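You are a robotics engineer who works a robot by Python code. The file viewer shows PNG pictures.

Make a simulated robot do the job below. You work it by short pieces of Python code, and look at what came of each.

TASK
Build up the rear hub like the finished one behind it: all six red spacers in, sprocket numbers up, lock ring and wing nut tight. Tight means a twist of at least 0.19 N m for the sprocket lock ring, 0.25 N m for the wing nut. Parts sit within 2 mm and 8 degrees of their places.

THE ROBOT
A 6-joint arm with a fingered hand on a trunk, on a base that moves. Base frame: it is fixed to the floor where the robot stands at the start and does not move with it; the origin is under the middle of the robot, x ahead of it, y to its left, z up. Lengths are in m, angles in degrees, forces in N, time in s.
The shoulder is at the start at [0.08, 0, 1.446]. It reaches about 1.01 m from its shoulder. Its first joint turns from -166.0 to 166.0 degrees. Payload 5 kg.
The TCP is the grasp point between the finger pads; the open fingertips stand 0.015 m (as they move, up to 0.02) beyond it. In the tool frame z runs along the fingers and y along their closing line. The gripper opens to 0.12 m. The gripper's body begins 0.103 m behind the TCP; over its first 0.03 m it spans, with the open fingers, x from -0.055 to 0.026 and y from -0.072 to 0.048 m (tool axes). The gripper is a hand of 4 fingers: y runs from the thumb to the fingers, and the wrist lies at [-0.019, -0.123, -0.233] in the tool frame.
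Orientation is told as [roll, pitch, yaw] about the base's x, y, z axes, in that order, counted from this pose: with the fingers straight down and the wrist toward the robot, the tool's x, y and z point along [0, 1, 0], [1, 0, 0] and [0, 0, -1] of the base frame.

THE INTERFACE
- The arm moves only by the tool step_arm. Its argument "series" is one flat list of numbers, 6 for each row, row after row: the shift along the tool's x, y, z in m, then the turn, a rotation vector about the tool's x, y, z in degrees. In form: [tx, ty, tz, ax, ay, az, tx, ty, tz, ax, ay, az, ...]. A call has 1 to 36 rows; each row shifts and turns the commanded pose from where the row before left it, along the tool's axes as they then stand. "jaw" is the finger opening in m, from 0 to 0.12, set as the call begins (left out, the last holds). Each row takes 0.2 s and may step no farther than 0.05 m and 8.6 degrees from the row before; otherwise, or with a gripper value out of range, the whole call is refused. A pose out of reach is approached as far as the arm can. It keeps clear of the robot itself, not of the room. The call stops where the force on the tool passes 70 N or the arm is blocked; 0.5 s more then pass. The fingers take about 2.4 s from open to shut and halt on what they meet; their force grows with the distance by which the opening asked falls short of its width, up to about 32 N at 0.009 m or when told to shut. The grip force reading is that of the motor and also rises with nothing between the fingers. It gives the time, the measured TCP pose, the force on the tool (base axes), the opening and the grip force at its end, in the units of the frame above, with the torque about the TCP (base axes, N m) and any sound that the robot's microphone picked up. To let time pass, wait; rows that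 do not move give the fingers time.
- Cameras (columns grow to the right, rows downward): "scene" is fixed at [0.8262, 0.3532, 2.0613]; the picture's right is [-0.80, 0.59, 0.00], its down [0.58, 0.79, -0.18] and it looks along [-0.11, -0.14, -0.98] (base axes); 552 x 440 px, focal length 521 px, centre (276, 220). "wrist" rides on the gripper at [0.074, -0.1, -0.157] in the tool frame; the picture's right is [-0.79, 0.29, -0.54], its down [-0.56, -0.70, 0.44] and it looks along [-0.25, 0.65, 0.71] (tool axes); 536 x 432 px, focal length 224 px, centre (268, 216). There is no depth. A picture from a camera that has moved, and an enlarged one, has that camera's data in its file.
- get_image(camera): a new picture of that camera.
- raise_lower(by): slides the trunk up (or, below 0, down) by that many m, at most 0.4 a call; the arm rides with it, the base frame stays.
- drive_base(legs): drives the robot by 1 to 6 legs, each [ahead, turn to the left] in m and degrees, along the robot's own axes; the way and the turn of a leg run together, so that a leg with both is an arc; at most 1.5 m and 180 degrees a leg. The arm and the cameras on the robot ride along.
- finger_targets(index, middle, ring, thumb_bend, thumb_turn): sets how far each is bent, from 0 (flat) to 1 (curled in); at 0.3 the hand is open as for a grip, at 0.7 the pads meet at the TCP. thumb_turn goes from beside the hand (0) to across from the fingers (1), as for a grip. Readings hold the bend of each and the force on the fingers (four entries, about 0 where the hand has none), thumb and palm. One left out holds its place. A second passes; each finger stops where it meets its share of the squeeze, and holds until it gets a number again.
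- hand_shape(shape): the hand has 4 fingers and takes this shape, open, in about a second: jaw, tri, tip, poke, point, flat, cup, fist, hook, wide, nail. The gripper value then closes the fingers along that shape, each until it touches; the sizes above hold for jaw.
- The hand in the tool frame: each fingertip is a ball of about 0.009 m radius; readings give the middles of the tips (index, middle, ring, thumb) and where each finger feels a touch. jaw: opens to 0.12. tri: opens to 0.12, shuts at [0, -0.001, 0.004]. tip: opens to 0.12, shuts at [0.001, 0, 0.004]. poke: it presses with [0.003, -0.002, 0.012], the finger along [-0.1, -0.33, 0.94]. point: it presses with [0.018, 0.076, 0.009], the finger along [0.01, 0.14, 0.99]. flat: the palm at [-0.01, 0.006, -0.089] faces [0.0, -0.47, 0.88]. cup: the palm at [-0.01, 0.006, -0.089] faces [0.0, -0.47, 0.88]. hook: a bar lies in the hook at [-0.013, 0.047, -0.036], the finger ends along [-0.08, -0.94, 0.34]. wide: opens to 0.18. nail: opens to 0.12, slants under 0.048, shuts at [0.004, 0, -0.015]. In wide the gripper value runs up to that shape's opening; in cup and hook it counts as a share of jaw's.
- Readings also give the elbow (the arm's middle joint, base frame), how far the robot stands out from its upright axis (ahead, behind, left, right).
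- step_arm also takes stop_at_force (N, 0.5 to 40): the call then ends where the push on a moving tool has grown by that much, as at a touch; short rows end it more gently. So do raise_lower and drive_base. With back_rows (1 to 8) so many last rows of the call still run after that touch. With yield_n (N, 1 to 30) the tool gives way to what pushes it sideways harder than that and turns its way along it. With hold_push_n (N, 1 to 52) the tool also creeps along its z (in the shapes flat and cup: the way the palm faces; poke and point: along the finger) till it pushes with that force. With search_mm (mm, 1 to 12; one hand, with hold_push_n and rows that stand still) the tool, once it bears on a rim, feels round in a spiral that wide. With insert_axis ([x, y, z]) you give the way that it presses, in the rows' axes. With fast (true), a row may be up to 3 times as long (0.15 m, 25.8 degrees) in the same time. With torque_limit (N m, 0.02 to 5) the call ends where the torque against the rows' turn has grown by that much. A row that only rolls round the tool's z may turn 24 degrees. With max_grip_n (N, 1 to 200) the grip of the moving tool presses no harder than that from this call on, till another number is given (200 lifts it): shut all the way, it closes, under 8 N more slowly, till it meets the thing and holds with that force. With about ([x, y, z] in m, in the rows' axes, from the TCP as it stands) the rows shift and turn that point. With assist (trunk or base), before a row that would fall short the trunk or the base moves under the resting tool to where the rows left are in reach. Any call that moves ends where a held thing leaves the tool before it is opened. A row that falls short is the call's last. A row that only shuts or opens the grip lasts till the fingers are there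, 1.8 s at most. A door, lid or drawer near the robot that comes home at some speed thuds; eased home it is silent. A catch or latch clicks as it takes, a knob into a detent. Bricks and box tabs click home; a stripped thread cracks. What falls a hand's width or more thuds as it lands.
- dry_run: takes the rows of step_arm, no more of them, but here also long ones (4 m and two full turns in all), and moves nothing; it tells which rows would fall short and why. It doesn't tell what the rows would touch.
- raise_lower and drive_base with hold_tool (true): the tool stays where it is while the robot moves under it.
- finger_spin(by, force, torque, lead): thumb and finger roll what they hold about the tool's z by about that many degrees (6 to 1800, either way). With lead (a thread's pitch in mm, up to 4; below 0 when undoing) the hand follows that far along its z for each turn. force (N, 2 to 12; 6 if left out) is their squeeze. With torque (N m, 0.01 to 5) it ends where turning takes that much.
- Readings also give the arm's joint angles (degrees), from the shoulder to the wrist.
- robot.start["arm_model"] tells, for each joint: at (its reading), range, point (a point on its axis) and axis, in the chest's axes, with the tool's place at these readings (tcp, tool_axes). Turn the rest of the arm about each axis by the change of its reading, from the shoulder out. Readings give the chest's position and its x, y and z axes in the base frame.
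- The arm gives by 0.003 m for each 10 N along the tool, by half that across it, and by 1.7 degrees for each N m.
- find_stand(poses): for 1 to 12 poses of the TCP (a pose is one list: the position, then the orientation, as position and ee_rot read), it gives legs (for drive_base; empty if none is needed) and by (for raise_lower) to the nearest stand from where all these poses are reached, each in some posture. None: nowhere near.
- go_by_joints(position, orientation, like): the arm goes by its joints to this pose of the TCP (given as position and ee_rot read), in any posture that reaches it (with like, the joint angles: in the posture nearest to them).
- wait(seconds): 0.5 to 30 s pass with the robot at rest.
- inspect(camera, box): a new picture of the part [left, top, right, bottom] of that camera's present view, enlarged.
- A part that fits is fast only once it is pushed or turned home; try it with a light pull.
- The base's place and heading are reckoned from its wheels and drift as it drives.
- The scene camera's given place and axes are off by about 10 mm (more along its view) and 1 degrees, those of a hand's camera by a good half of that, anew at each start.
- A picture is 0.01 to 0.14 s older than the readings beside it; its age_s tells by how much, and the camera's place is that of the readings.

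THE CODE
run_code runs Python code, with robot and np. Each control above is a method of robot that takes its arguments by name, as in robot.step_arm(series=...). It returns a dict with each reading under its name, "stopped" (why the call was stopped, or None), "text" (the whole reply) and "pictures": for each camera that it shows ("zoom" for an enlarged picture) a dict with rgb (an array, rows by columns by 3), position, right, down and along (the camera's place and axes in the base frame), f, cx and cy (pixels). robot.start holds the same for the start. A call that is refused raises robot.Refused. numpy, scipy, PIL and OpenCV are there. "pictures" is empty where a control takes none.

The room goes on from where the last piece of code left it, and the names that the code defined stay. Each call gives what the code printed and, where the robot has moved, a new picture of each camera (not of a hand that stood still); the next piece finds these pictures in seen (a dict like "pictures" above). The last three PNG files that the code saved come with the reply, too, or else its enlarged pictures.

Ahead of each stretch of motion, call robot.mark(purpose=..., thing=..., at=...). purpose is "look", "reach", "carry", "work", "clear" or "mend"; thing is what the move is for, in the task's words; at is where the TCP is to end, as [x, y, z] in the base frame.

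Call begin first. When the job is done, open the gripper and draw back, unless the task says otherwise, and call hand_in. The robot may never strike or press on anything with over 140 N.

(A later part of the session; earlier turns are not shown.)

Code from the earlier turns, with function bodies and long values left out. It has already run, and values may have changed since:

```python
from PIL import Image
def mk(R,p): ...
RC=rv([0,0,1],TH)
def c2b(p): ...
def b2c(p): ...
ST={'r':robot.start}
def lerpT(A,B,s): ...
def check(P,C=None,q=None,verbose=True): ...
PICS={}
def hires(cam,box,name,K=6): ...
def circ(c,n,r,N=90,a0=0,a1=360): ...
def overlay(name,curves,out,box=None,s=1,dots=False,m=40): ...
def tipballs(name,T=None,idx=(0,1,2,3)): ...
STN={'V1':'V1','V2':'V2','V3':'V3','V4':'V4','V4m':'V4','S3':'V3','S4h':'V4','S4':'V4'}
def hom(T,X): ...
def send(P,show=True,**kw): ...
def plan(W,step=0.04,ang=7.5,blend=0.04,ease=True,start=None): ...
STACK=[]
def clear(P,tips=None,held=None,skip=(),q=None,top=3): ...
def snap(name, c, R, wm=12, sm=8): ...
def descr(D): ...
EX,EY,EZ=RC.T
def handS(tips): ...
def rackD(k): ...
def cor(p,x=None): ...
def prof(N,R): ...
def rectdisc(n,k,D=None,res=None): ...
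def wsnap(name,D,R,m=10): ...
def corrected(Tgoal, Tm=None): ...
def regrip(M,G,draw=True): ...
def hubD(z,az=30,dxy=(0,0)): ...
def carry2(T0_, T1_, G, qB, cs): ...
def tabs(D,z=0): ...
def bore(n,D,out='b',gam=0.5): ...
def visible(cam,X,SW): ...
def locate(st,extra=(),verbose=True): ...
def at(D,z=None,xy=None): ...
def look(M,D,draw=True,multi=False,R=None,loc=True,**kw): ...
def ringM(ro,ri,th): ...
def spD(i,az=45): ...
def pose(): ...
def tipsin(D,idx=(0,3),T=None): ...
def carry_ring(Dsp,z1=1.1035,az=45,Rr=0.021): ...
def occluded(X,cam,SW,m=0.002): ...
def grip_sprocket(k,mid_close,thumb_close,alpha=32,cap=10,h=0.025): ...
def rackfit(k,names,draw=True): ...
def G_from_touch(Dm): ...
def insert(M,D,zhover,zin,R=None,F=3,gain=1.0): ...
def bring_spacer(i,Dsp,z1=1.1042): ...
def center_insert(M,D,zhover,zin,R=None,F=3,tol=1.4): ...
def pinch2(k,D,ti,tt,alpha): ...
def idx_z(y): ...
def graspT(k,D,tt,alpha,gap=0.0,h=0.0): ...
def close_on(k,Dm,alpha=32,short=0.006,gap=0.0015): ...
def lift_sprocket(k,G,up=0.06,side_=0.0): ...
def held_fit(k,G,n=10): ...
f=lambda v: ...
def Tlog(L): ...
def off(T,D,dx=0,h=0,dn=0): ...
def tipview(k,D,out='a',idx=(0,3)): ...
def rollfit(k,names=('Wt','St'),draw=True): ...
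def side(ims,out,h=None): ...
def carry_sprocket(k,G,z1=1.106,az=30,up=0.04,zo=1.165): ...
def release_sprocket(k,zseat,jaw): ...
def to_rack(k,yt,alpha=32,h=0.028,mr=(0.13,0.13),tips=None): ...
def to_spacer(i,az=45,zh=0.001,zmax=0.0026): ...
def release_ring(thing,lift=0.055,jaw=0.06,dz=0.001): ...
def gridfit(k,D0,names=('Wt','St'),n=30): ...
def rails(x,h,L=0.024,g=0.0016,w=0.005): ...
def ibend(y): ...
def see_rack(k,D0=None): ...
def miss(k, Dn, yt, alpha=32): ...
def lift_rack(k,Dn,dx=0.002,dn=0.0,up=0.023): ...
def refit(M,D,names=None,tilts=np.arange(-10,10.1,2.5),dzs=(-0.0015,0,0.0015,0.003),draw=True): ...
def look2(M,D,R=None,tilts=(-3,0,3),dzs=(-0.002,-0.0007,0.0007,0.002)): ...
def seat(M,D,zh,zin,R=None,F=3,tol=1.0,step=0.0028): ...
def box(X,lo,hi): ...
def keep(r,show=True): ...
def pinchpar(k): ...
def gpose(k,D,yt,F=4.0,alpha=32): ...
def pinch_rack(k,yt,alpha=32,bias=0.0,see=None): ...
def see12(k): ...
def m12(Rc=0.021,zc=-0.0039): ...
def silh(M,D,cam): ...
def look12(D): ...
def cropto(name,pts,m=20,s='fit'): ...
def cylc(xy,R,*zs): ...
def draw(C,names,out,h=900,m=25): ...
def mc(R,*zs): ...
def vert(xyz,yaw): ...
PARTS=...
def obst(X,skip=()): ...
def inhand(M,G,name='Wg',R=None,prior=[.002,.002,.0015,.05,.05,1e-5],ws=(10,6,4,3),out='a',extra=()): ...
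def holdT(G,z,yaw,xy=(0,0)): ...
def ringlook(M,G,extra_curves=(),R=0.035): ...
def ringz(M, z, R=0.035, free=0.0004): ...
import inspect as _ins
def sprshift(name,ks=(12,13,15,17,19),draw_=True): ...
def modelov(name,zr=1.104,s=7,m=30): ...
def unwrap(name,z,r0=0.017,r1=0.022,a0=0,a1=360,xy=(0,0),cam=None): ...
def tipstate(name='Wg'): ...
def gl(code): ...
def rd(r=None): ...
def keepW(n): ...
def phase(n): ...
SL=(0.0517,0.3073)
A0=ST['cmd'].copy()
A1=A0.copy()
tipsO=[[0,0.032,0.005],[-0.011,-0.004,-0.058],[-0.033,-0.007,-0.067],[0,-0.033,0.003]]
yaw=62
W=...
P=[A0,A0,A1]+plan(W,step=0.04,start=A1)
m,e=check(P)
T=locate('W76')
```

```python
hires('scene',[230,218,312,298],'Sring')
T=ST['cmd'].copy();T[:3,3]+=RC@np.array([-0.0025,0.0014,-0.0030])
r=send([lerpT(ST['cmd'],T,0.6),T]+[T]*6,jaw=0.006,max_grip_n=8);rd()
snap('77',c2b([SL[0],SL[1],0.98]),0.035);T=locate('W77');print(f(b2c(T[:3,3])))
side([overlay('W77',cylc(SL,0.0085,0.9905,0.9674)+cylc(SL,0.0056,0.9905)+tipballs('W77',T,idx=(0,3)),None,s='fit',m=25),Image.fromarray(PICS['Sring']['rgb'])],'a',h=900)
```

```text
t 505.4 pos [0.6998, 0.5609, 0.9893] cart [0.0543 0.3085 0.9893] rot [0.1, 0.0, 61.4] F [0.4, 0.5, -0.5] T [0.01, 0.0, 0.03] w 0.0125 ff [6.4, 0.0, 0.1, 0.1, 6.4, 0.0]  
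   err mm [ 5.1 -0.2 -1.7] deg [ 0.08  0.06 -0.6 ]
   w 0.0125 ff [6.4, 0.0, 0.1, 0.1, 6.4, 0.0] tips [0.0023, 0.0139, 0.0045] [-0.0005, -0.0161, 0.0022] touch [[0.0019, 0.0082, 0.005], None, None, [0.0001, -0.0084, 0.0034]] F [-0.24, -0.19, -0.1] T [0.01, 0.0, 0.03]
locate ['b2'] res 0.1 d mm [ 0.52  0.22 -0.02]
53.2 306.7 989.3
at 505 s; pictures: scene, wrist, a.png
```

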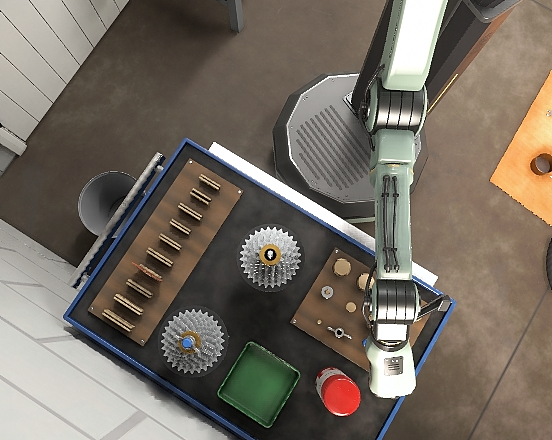

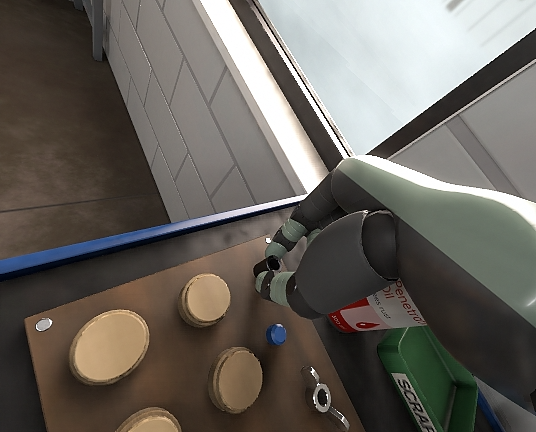

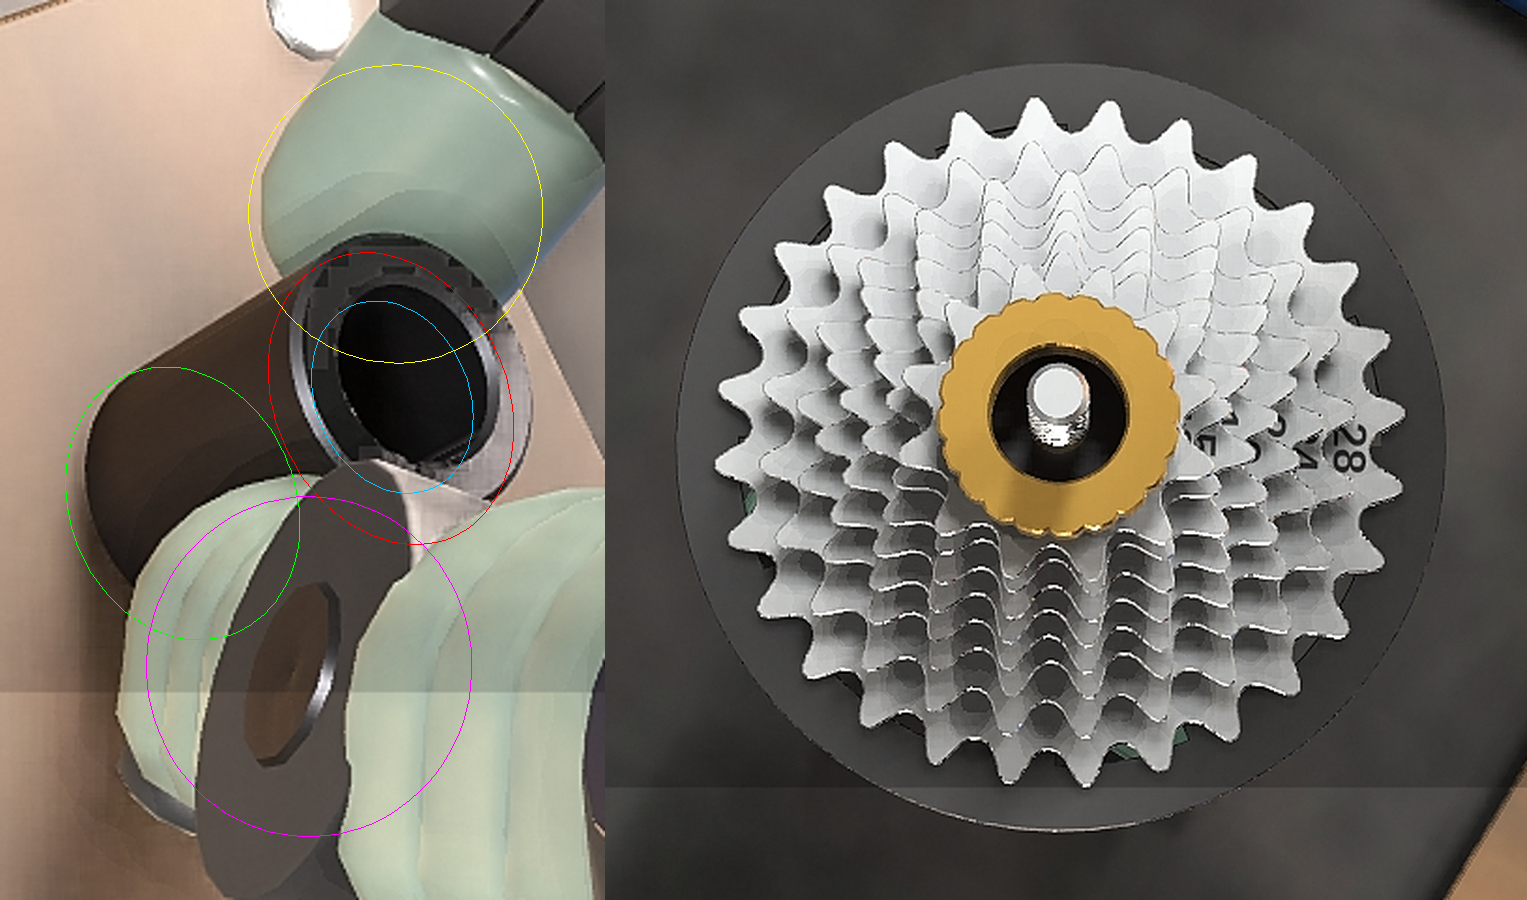

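```python
PARTS.pop('sleeve',None)
GS=mk(np.diag([1.,-1,-1]),[0.001,0.0,0.0102])   # sleeve centre in the tool, z up
S0=ST['cmd'].copy();U=S0.copy();U[2,3]+=0.03
W=[U,vert([SL[0]-0.025,SL[1]-0.02,1.11],58),vert([-0.005,0.10,1.185],40),holdT(GS,1.171,30),holdT(GS,1.156,30)]
P=plan(W,step=0.04,blend=0.03)
m,e=check(P);assert m>1 and e<1e-3
held=np.vstack([circ([0.001,0,z],EZ,0.0085,12) for z in(0,0.022)]) if 'n' in _ins.signature(circ).parameters else np.vstack([circ(np.array([0.001,0,z]),EZ,0.0085) for z in(0,0.022)])
clear(P[1:],held=held,top=6);print(f(b2c(W[-1][:3,3])))
robot.mark(purpose='carry',thing='sleeve',at=[float(x) for x in holdT(GS,1.112,30)[:3,3]])
r=send(P);rd()
snap('78',c2b([0,0,1.145]),0.035);T=locate('W78');print(f(b2c(T[:3,3])))
def slC(D): return [hom(D,circ(np.array([0,0,z]),EZ,R)) for z,R in((0.0115,0.0085),(-0.0115,0.0085),(0.0115,0.0056))]
draw(slC(T@GS)+cylc((0,0),0.005,1.1381,1.12),['W78'],'a',h=1000)
```

```text
rows 13 margin 9 err 0.0 maxdq 7.0 end q [ -26.   19.  122.    3. -104.   -3.]
clear: [(('held', 'axle'), 5.2, 11), (('hand', 'axle'), 15.3, 11), (('hand', 'can'), 17.9, 0), (('held', 'st10'), 33.2, 11), (('held', 'pegs'), 40.2, 0), (('held', 'st9'), 42.6, 11)]
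0.1 -1.0 1166.2
t 508.4 pos [0.7707, 0.2571, 1.1632] cart [0.0015 0.001  1.1632] rot [0.2, -0.1, 29.4] F [-0.6, 0.7, 0.1] T [-0.03, 0.04, -0.01] w 0.0125 ff [6.8, 0.1, 0.0, 0.1, 6.7, 0.0]  
   err mm [ 1.4  2.  -3. ] deg [ 0.21 -0.08 -0.6 ]
   w 0.0125 ff [6.8, 0.1, 0.0, 0.1, 6.7, 0.0] tips [0.0023, 0.0139, 0.0045] [-0.0005, -0.0161, 0.0022] touch [[0.0019, 0.0072, 0.0051], None, None, [0.0, -0.0091, 0.0045]] F [-0.6, 0.7, 0.1] T [-0.03, 0.04, -0.01]
locate ['b1', 'b3', 'b4', 'mL'] res 0.5 d mm [0.47 0.93 0.1 ]
-0.0 -0.5 1163.3
at 508 s; pictures: scene, wrist, a.png
```

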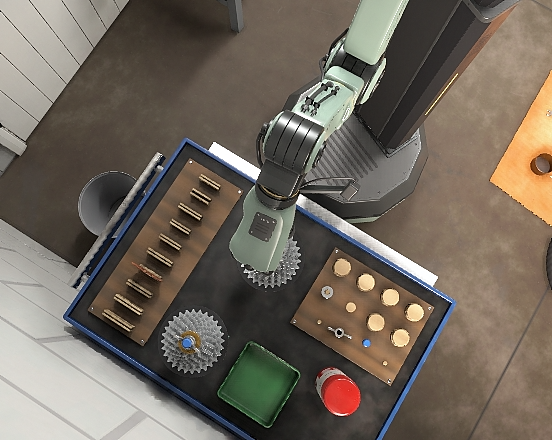

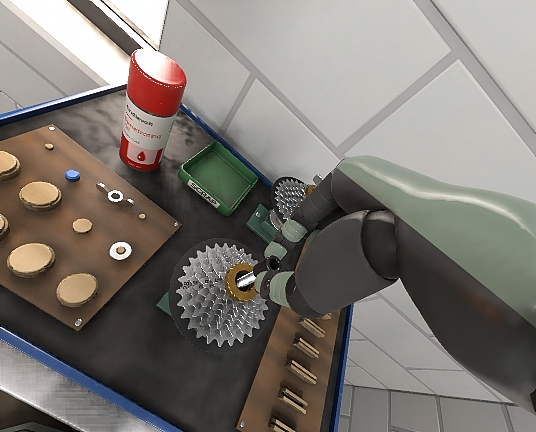

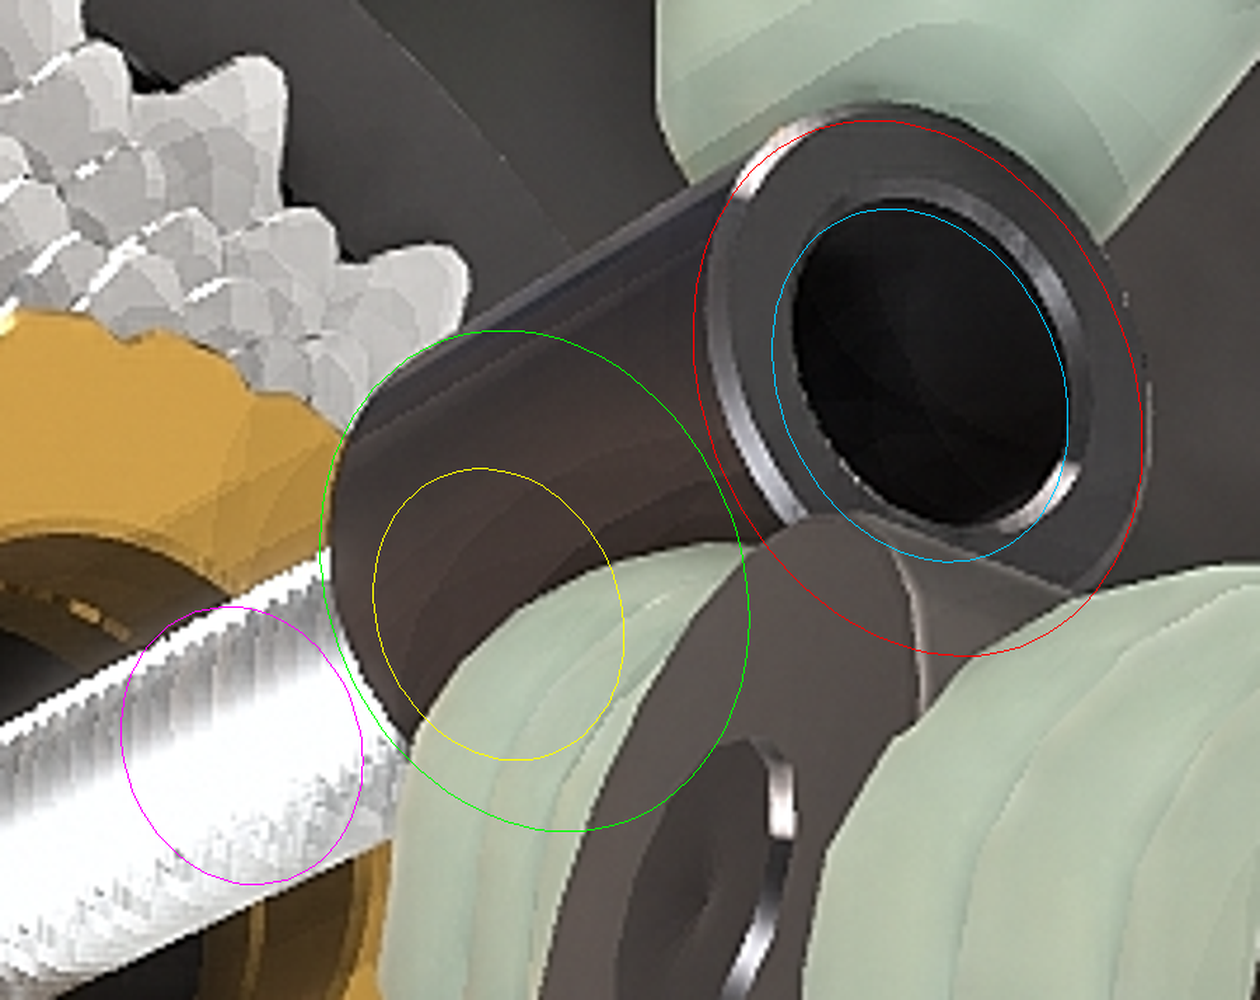

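```python
T=ST['cmd'].copy();P=[]
for dz in [0.003]*3+[0.005]*5+[0.002]:
    T=T.copy();T[2,3]-=dz;P.append(T)
r=send(P,stop_at_force=3);rd()
snap('79',c2b([0,0,1.12]),0.035);T=locate('W79');print(f(b2c(T[:3,3])))
draw(slC(T@GS)+cylc((0,0),0.005,1.1381,1.12)+cylc((0,0),0.02,1.109),['W79'],'a',h=900)
```

```text
t 510.6 pos [0.7711, 0.2546, 1.1264] cart [ 0.0009 -0.0014  1.1264] rot [0.1, -0.1, 29.4] F [-0.1, -0.4, -0.6] T [0.03, -0.02, -0.01] w 0.0124 ff [6.8, 0.1, 0.0, 0.0, 6.9, 0.1]  
   err mm [ 0.8 -0.4 -3.8] deg [ 0.11 -0.09 -0.6 ]
   w 0.0124 ff [6.8, 0.1, 0.0, 0.0, 6.9, 0.1] tips [0.0023, 0.0139, 0.0045] [-0.0005, -0.0161, 0.0022] touch [[0.002, 0.0073, 0.0052], None, None, [-0.0003, -0.0087, 0.0039]] F [-0.1, -0.4, -0.6] T [0.03, -0.02, -0.01]
locate ['b1', 'b3', 'b4', 'mL'] res 0.7 d mm [0.68 1.62 0.  ]
-0.0 -1.9 1128.0
at 511 s; pictures: scene, wrist, a.png
```

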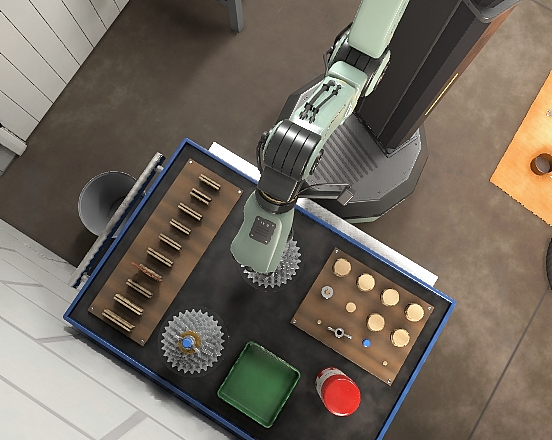

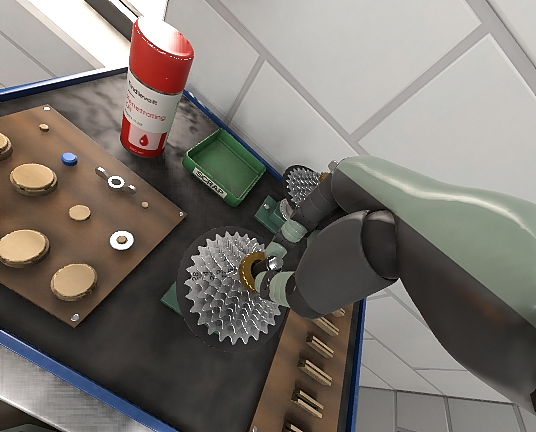

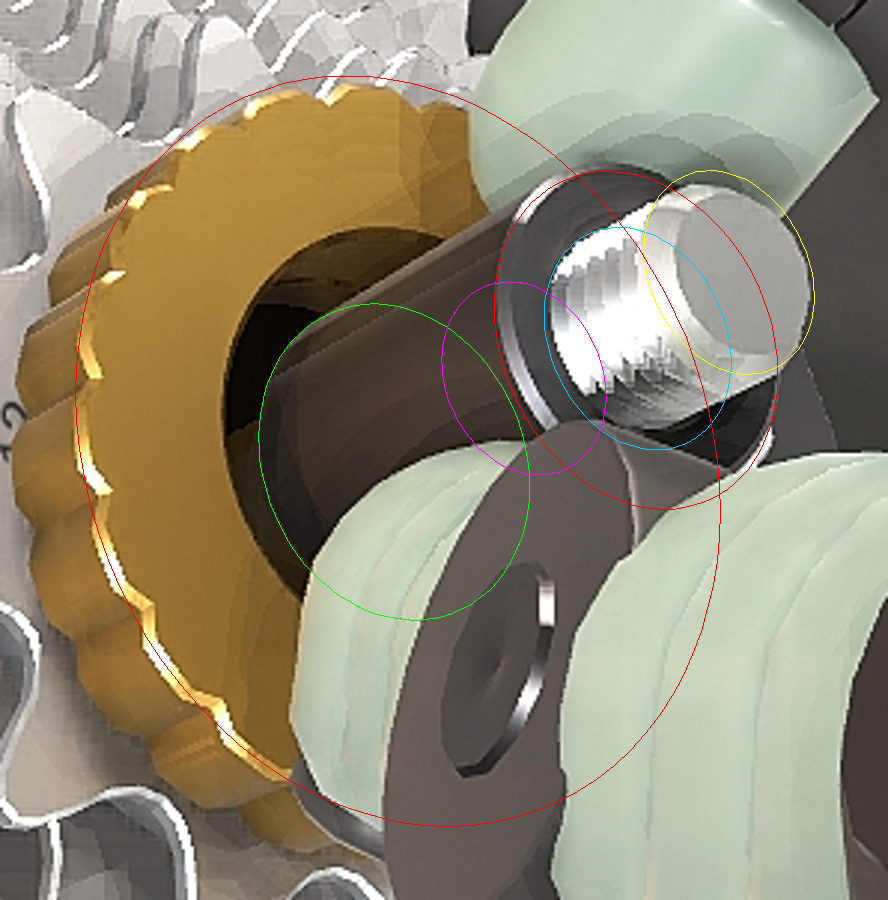

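```python
WS=(-0.0082,0.1333)
A0=ST['cmd'].copy()
tipsM=[[0,0.027,0.005],[-0.011,-0.004,-0.06],[-0.033,-0.007,-0.069],[0,-0.028,0.003]]
for yaw in (45,60,70,80,90):
    W=[vert([0,0,1.178],30),vert([-0.005,0.11,1.17],30+(yaw-30)*0.7),vert([WS[0],WS[1]+0.003,1.08],yaw),vert([WS[0],WS[1],1.02],yaw),vert([WS[0],WS[1],0.990],yaw)]
    P=[A0,A0]+plan(W,step=0.04,start=A0)
    print(yaw);check(P);clear(P[3:]+[vert([WS[0],WS[1],0.981],yaw)],tips=tipsM,top=4,skip=('washer','table'))
C=cylc(WS,0.0125,0.979,0.977)+cylc(WS,0.0085,0.9674)
draw(C,['Sp','Wp1','Wp2','Wp3','Wp4'],'a',h=500)
```

```text
45
rows 12 margin 11 err 0.0 maxdq 6.2 end q [-39.   9. 102.   4. -74.  -6.]
clear: [(('hand', 'pegs'), 7.4, 9), (('hand', 'st0'), 24.2, 9), (('hand', 'wings'), 26.3, 9), (('hand', 'st1'), 28.6, 9)]
60
rows 12 margin 10 err 0.0 maxdq 5.9 end q [-36.  11.  99.  15. -76. -24.]
clear: [(('hand', 'pegs'), 13.0, 9), (('hand', 'st0'), 27.2, 9), (('hand', 'wings'), 27.7, 9), (('hand', 'axle'), 28.9, 0)]
70
rows 13 margin 10 err 0.0 maxdq 5.5 end q [-34.  13.  97.  21. -79. -35.]
clear: [(('hand', 'pegs'), 17.4, 10), (('hand', 'st5'), 24.7, 10), (('hand', 'st6'), 24.9, 10), (('hand', 'st9'), 25.1, 10)]
80
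rows 14 margin 10 err 0.0 maxdq 6.8 end q [-32.  15.  93.  27. -83. -46.]
clear: [(('hand', 'st9'), 18.7, 11), (('hand', 'axle'), 18.9, 11), (('hand', 'st6'), 19.2, 11), (('hand', 'st8'), 19.5, 11)]
90
rows 15 margin 10 err 0.0 maxdq 7.9 end q [-31.  18.  89.  31. -87. -55.]
clear: [(('hand', 'axle'), 9.5, 12), (('hand', 'st9'), 14.7, 12), (('hand', 'st10'), 15.5, 12), (('hand', 'st8'), 15.7, 12)]
at 511 s; pictures: a.png
```

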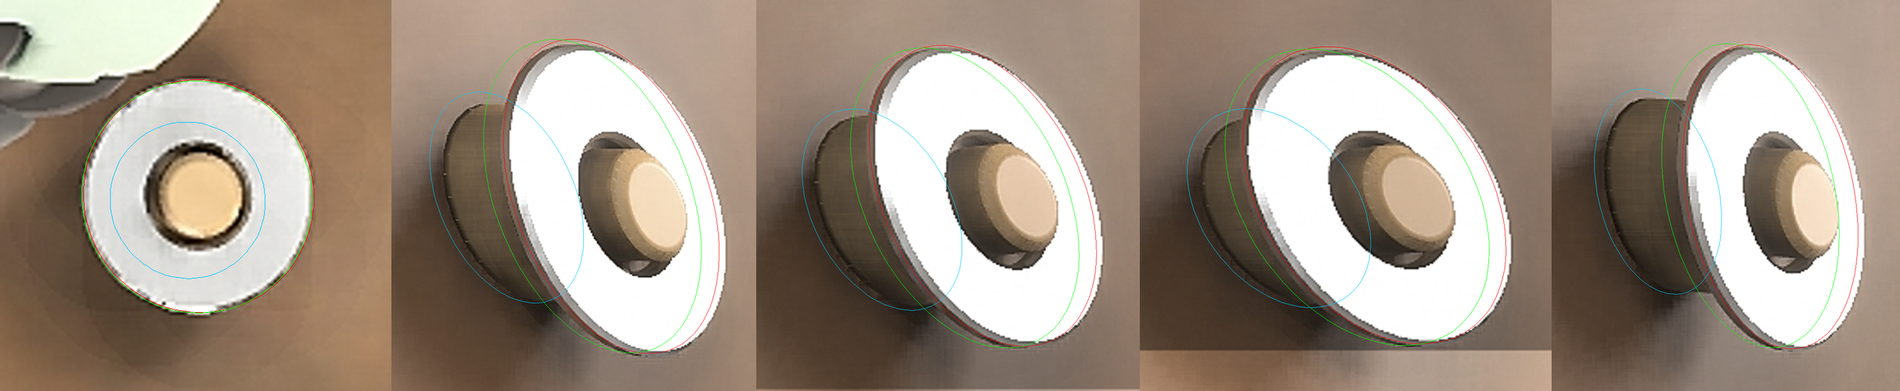

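```python
yaw=60
W=[vert([0,0,1.178],30),vert([-0.005,0.11,1.17],30+(yaw-30)*0.7),vert([WS[0],WS[1]+0.003,1.08],yaw),vert([WS[0],WS[1],1.02],yaw),vert([WS[0],WS[1],0.991],yaw)]
robot.mark(purpose='clear',thing='sleeve',at=[float(x) for x in W[0][:3,3]])
A1=A0.copy();A1[2,3]-=0.001
r=send([A1,A1],jaw=0.038);rd()
P=plan(W,step=0.04)
m,e=check(P);assert m>1 and e<1e-3
robot.mark(purpose='reach',thing='washer',at=[float(x) for x in vert([WS[0],WS[1],0.9825],yaw)[:3,3]])
r=send(P);rd()
snap('80',c2b([WS[0],WS[1],0.98]),0.04);T=locate('W80');print(f(b2c(T[:3,3])))
hires('scene',[245,232,296,280],'Sring')
side([overlay('W80',cylc(WS,0.0125,0.979)+cylc(WS,0.0056,0.9797)+tipballs('W80',T,idx=(0,3)),None,s='fit',m=25),Image.fromarray(PICS['Sring']['rgb'])],'a',h=900)
```

```text
t 511.5 pos [0.7704, 0.2545, 1.1269] cart [ 0.0002 -0.0012  1.1269] rot [0.1, -0.1, 29.4] F [0.4, 0.7, 0.1] T [0.01, -0.02, 0.0] w 0.0153 ff [0.1, 0.1, 0.0, 0.0, 0.0, 0.0]  
   err mm [ 0.1 -0.3 -2.3] deg [ 0.11 -0.09 -0.6 ]
   w 0.0153 ff [0.1, 0.1, 0.0, 0.0, 0.0, 0.0] tips [0.0018, 0.0166, 0.0049] [-0.0002, -0.0198, 0.0035] touch [None, None, None, None] F [0.4, 0.7, 0.1] T [0.01, -0.02, 0.0]
rows 10 margin 10 err 0.0 maxdq 5.9 end q [-36.  11.  99.  15. -76. -24.]
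t 514.0 pos [0.7114, 0.3785, 0.9897] cart [-0.0059  0.1359  0.9897] rot [-0.2, -0.2, 59.3] F [-0.3, 0.1, -0.2] T [0.01, 0.0, 0.01] w 0.0366 ff [0.0, 0.0, 0.0, 0.1, 0.0, 0.0]  
   err mm [ 2.3  2.6 -1.3] deg [-0.04 -0.28 -0.7 ]
   w 0.0366 ff [0.0, 0.0, 0.0, 0.1, 0.0, 0.0] tips [0.0009, 0.0288, 0.0051] [-0.0003, -0.0305, 0.0041] touch [None, None, None, None] F [-0.3, 0.1, -0.2] T [0.01, 0.0, 0.01]
locate ['b1', 'b2', 'b3', 'hL'] res 0.4 d mm [-0.12  1.19  0.45]
-6.1 134.1 990.2
at 514 s; pictures: scene, wrist, a.png
```

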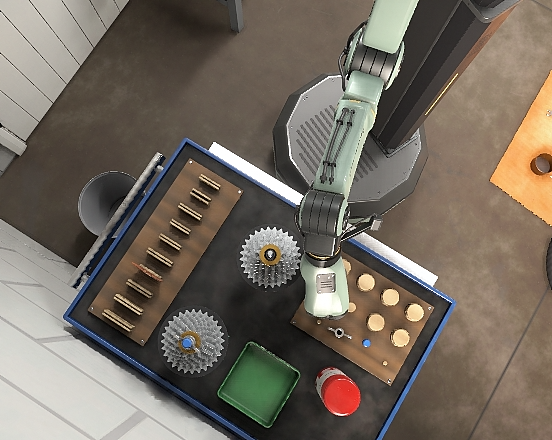

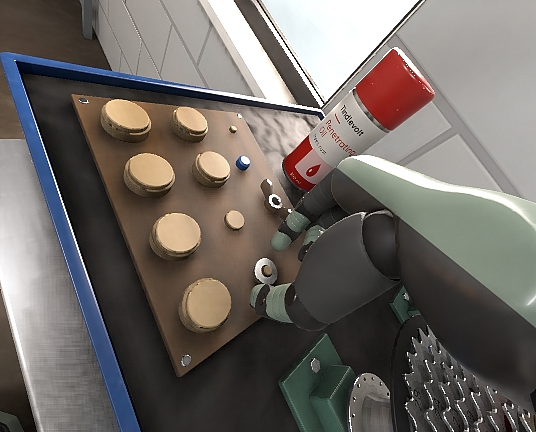

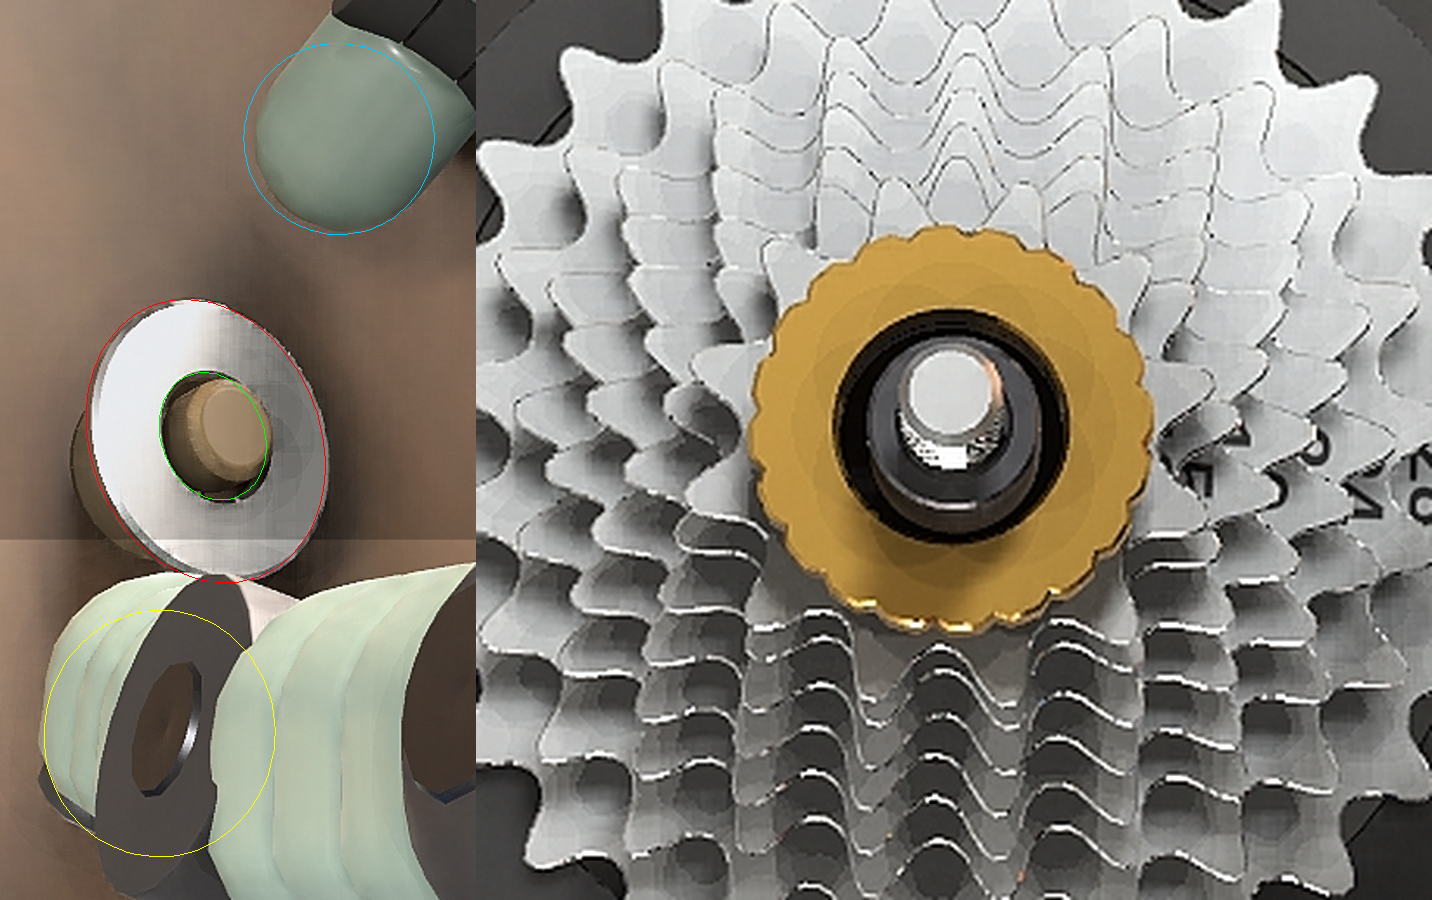

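```python
T=ST['cmd'].copy();T[:3,3]+=RC@np.array([-0.0016,-0.0011,-0.0066])
U=ST['cmd'].copy();U[:3,3]+=RC@np.array([-0.0016,-0.0011,-0.003])
r=send([U,lerpT(U,T,0.6),T],stop_at_force=1.5,jaw=0.033);rd()
snap('81',c2b([WS[0],WS[1],0.98]),0.04);T=locate('W81');print(f(b2c(T[:3,3])))
for i in (0,3): print(i,f(b2c(hom(T,np.array([r['fingertips'][i]]))[0])-[*WS,0.979]))
side([overlay('W81',cylc(WS,0.0125,0.979)+cylc(WS,0.0056,0.9797)+tipballs('W81',T,idx=(0,3)),None,s='fit',m=25)],'a',h=800)
```

```text
t 515.4 pos [0.7115, 0.3764, 0.985] cart [-0.0066  0.134   0.985 ] rot [-0.3, -0.3, 59.3] F [0.7, -0.1, -0.3] T [0.01, -0.04, -0.02] w 0.033 ff [0.5, 0.0, 0.0, 0.1, 0.0, 0.0] STOP stopped in row 3: the force on the tool changed by as much as was asked; the commanded pose now lies on the row's line, as far along as the tool got
   w 0.033 ff [0.5, 0.0, 0.0, 0.1, 0.0, 0.0] tips [0.001, 0.0246, 0.0052] [-0.0004, -0.0259, 0.0031] touch [[0.0035, 0.0263, 0.0164], None, None, None] F [0.7, -0.1, -0.3] T [0.01, -0.04, -0.02]
locate ['b1', 'b2', 'b3', 'hL'] res 0.4 d mm [ 0.69  0.84 -0.4 ]
-7.5 132.1 984.1
0 19.9 14.2 -0.0
3 -20.0 -16.8 1.9
at 515 s; pictures: scene, wrist, a.png
```

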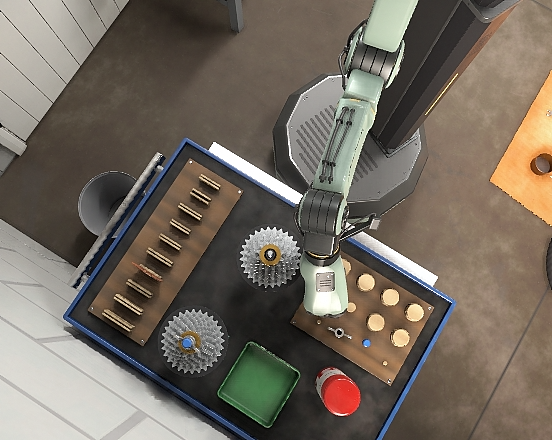

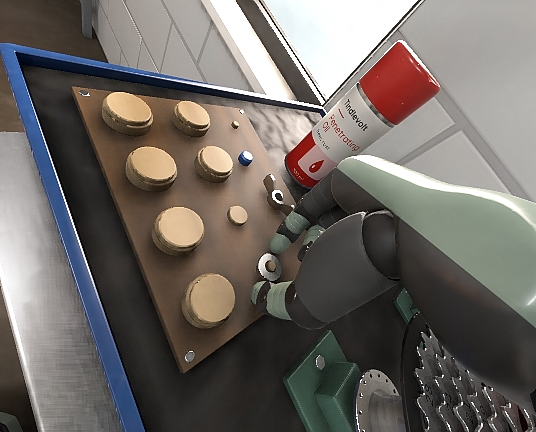

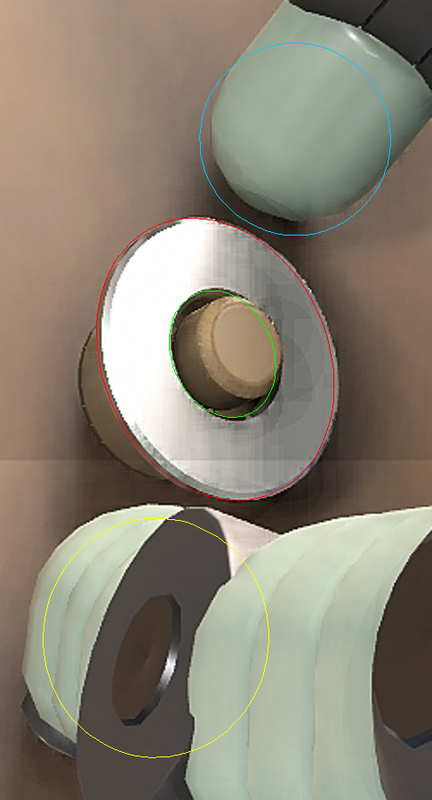

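```python
T=ST['cmd'].copy()
r=send([T]*5,jaw=0.014,max_grip_n=5);rd()
MW=ringM(0.0125,0.0056,0.0016)
snap('82',c2b([WS[0],WS[1],0.98]),0.03);T=locate('W82');print(f(b2c(T[:3,3])))
side([overlay('W82',cylc(WS,0.0125,0.979)+cylc(WS,0.0056,0.9797)+tipballs('W82',T,idx=(0,3)),None,s='fit',m=25)],'a',h=800)
```

```text
t 517.1 pos [0.7115, 0.3765, 0.9849] cart [-0.0066  0.1341  0.9849] rot [-0.3, -0.2, 59.3] F [-0.6, -0.7, 0.2] T [0.02, 0.01, -0.02] w 0.0228 ff [3.9, 0.0, 0.0, 0.1, 4.1, 0.0]  
   err mm [ 0.   0.1 -0.1] deg [-0.06  0.08  0.  ]
   w 0.0228 ff [3.9, 0.0, 0.0, 0.1, 4.1, 0.0] tips [0.0022, 0.0188, 0.0033] [-0.0002, -0.021, 0.0025] touch [[0.0015, 0.0121, 0.005], None, None, [-0.0001, -0.013, 0.0041]] F [-0.2, 0.0, 0.42] T [0.02, 0.01, -0.02]
locate ['b1', 'b2', 'b3', 'hL'] res 0.4 d mm [ 0.65  0.81 -0.46]
-7.5 132.2 984.0
at 517 s; pictures: scene, wrist, a.png
```

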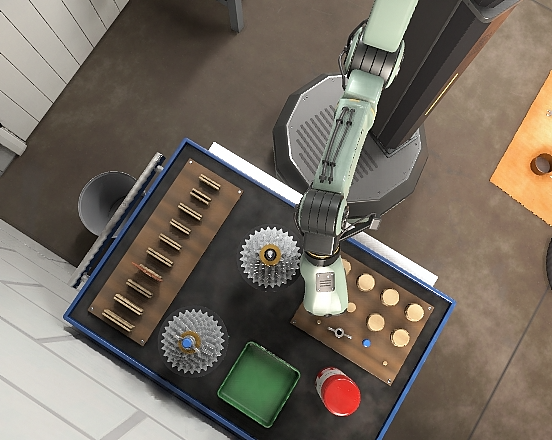

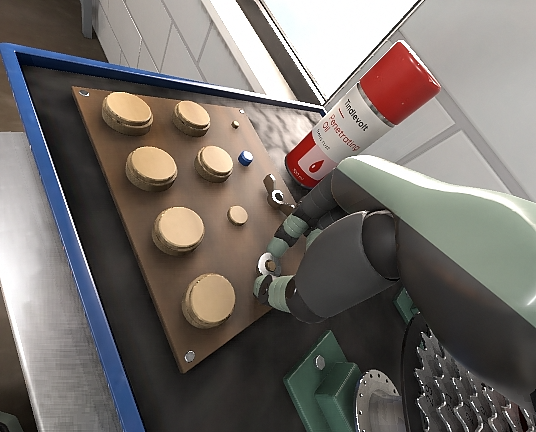

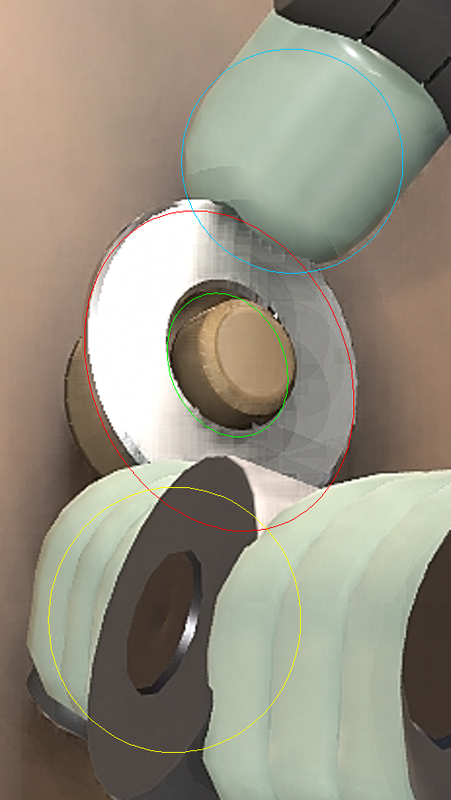

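```python
PARTS.pop('washer',None)
GW=mk(np.diag([1.,-1,-1]),[0.0008,-0.0004,0.0046])
robot.mark(purpose='carry',thing='washer',at=[float(x) for x in holdT(GW,1.122,30)[:3,3]])
S0=ST['cmd'].copy();P=[]
for dz in (0.002,0.006,0.012):
    U=S0.copy();U[2,3]+=dz;P.append(U)
r=send(P);rd()
GW=inhand(MW,GW,R=0.02,prior=[.001,.001,.0007,.08,.08,1e-5],ws=(7,4,3))
```

```text
t 518.2 pos [0.7098, 0.3757, 0.9954] cart [-0.0085  0.134   0.9954] rot [-0.3, -0.3, 59.3] F [0.2, -0.3, 0.2] T [0.0, -0.02, 0.02] w 0.0228 ff [4.1, 0.0, 0.2, 0.0, 4.0, 0.0]  
   err mm [-1.8  0.  -1.6] deg [0. 0. 0.]
   w 0.0228 ff [4.1, 0.0, 0.2, 0.0, 4.0, 0.0] tips [0.0022, 0.0188, 0.0033] [-0.0002, -0.021, 0.0025] touch [[0.0015, 0.0118, 0.0056], None, None, [0.0006, -0.0137, 0.0049]] F [0.2, -0.3, 0.2] T [0.0, -0.02, 0.02]
in tool: centre 1.5 0.7 4.5 axis [-0.003  0.031 -1.   ]
at 518 s; pictures: scene, wrist, a.png
```

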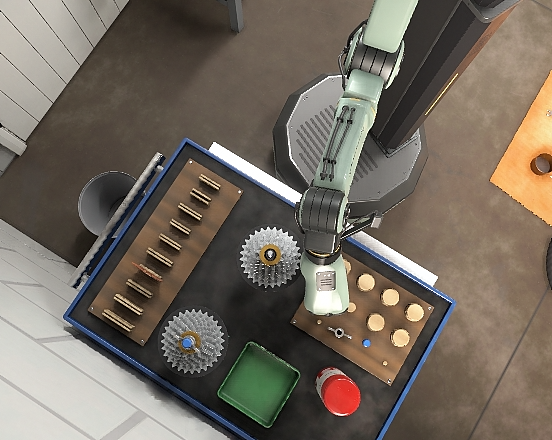

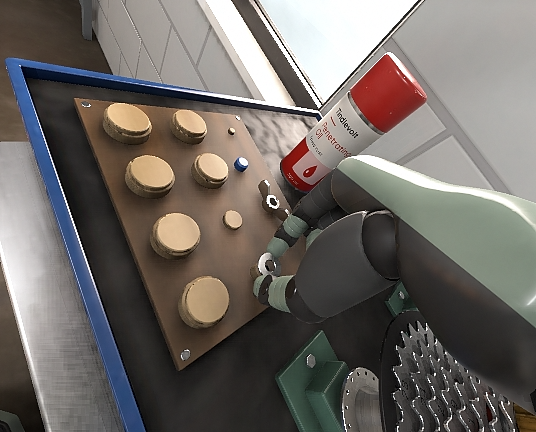

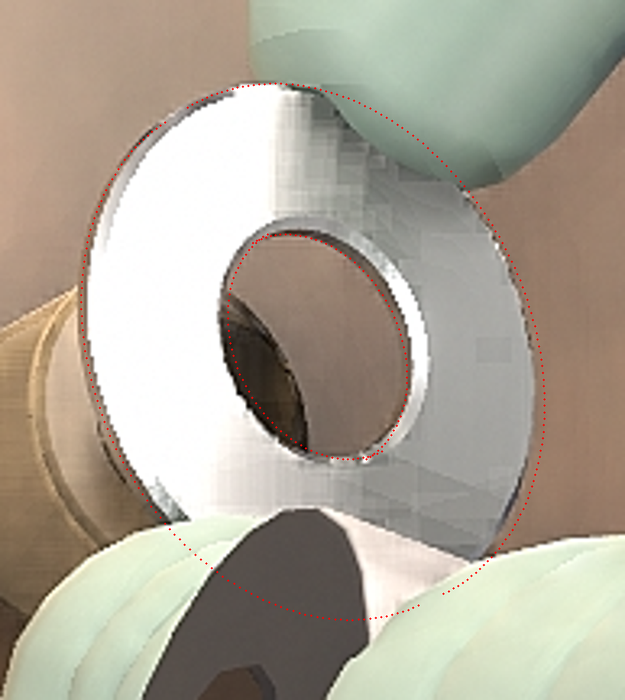

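```python
S0=ST['cmd'].copy();U=S0.copy();U[2,3]+=0.05
W=[U,vert([-0.006,0.125,1.13],55),vert([-0.003,0.06,1.178],40),holdT(GW,1.166,30),holdT(GW,1.147,30)]
P=plan(W,step=0.035,blend=0.03)
m,e=check(P);assert m>1 and e<1e-3
clear(P,held=hom(GW,circ(np.zeros(3),EZ,0.0125)),top=5)
r=send(P);rd()
def partlook(M,G,R=0.03,curves=(),prior=[.001,.001,.0005,.05,.05,1e-5],h=900):
    G=inhand(M,G,out=None,R=R,prior=prior,ws=(6,4,3));T=locate('Wg');STN['Wg']='Wg';D=T@G;print(descr(D),'tool',f(b2c(T[:3,3])))
    P_,_=silh(M,D,cor('Wg'));C=[hom(D,P_)]+cylc((0,0),0.005,1.1381)+cylc((0,0),0.02,1.109)+list(curves)
    side([overlay('Wg',C,None,s='fit',dots=True,m=20)],'a',h=h);return D,G
D,G=partlook(MW,GW,curves=cylc((0,0),0.0085,1.1167))
```

```text
rows 10 margin 10 err 0.0 maxdq 5.3 end q [ -26.   17.  121.    3. -101.   -3.]
clear: [(('hand', 'axle'), 6.9, 9), (('held', 'axle'), 9.6, 9), (('hand', 'pegs'), 28.7, 0), (('hand', 'st10'), 29.2, 9), (('hand', 'table'), 31.1, 0)]
t 520.9 pos [0.7716, 0.2517, 1.15] cart [ 0.0003 -0.0043  1.15  ] rot [0.1, 0.1, 29.9] F [0.5, -0.4, 0.6] T [-0.02, -0.03, 0.0] w 0.0228 ff [3.8, 0.0, 0.0, 0.0, 4.0, 0.0]  
   err mm [ 0.8 -2.7 -1.5] deg [ 0.09  0.11 -0.1 ]
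   w 0.0228 ff [3.8, 0.0, 0.0, 0.0, 4.0, 0.0] tips [0.0022, 0.0188, 0.0033] [-0.0002, -0.021, 0.0025] touch [[0.0017, 0.0116, 0.0044], None, None, [-0.0008, -0.013, 0.0041]] F [0.5, -0.4, 0.6] T [-0.02, -0.03, 0.0]
in tool: centre 1.5 0.8 4.5 axis [-0.037  0.046 -0.998]
locate ['b1', 'b3', 'b4', 'mL'] res 0.7 d mm [0.8  1.21 0.13]
at [  -0.27   -3.78 1145.06] tilt [ 3.04 -1.93] az 96.81 tool -0.9 -5.4 1149.5
at 521 s; pictures: scene, wrist, a.png
```

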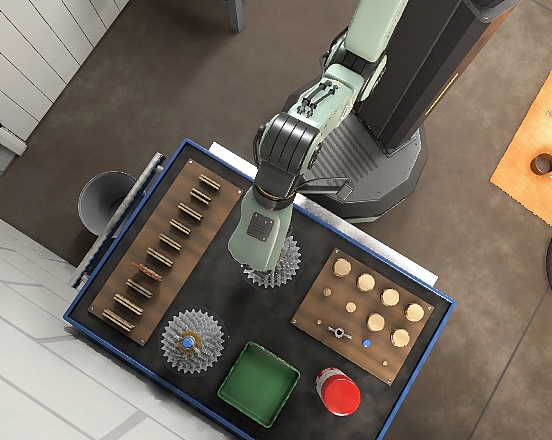

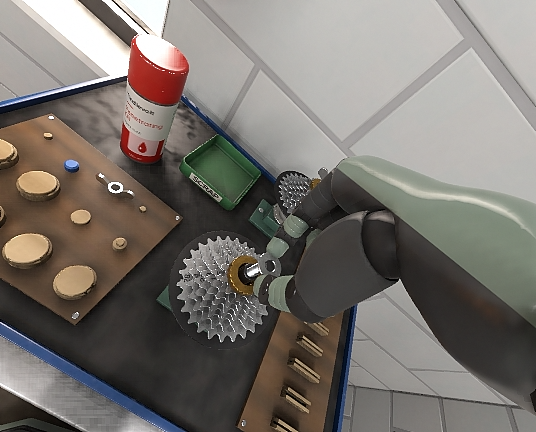

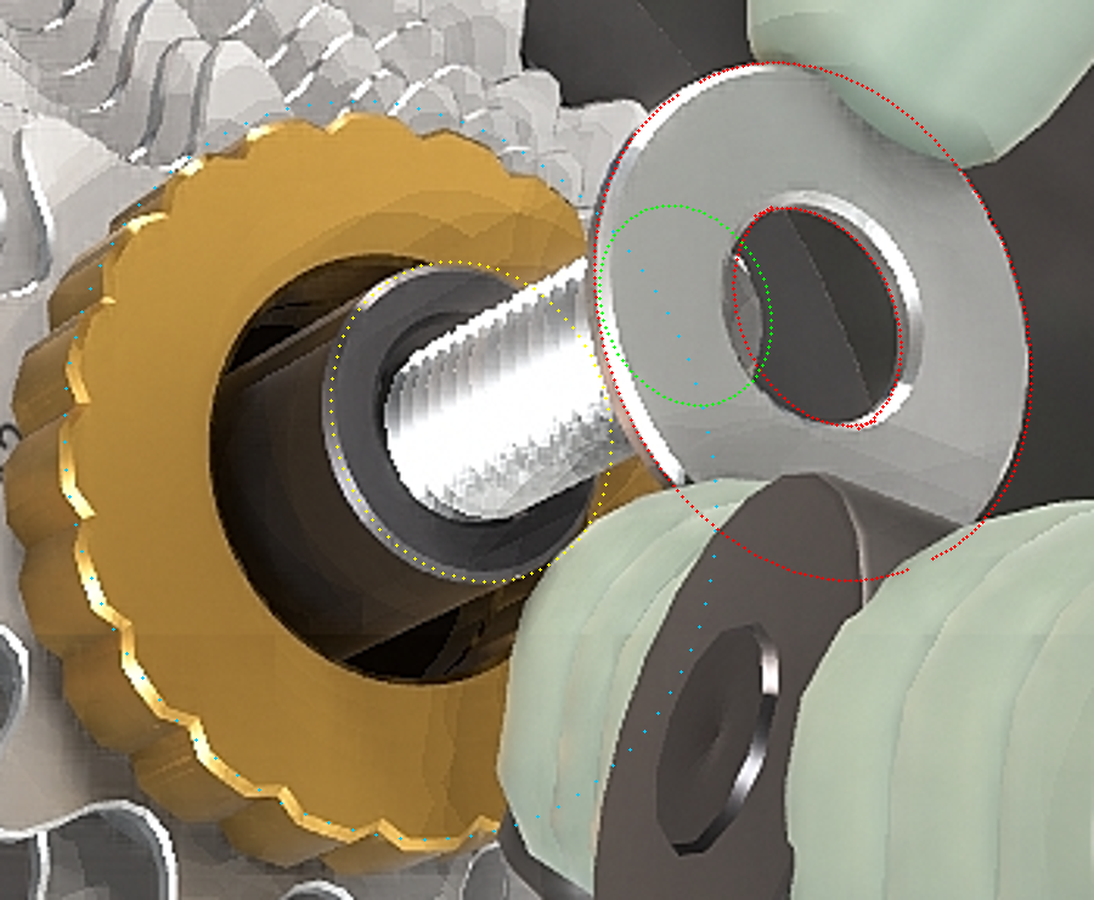

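```python
T=ST['cmd'].copy();T[:3,3]+=RC@np.array([0.0,0.0034,-0.003])
r=send([lerpT(ST['cmd'],T,0.6),T]);rd()
D,G=partlook(MW,GW,curves=cylc((0,0),0.0085,1.1165))
```

```text
t 521.6 pos [0.7694, 0.2559, 1.1464] cart [-0.0001  0.0004  1.1464] rot [0.1, 0.0, 29.9] F [0.6, -0.9, -0.3] T [0.03, -0.01, -0.01] w 0.0228 ff [3.9, 0.0, 0.1, 0.1, 3.9, 0.0]  
   err mm [ 0.4 -1.4 -2.1] deg [ 0.1   0.01 -0.1 ]
   w 0.0228 ff [3.9, 0.0, 0.1, 0.1, 3.9, 0.0] tips [0.0022, 0.0188, 0.0033] [-0.0002, -0.021, 0.0025] touch [[0.0021, 0.0121, 0.0046], None, None, [0.0, -0.0126, 0.0043]] F [0.6, -0.9, -0.3] T [0.03, -0.01, -0.01]
in tool: centre 1.4 0.8 4.5 axis [-0.043  0.041 -0.998]
locate ['b1', 'b3', 'b4', 'mL'] res 0.6 d mm [0.95 0.42 0.3 ]
at [  -0.31    0.85 1141.84] tilt [ 2.8  -2.26] az 96.81 tool -0.9 -0.7 1146.3
at 522 s; pictures: scene, wrist, a.png
```

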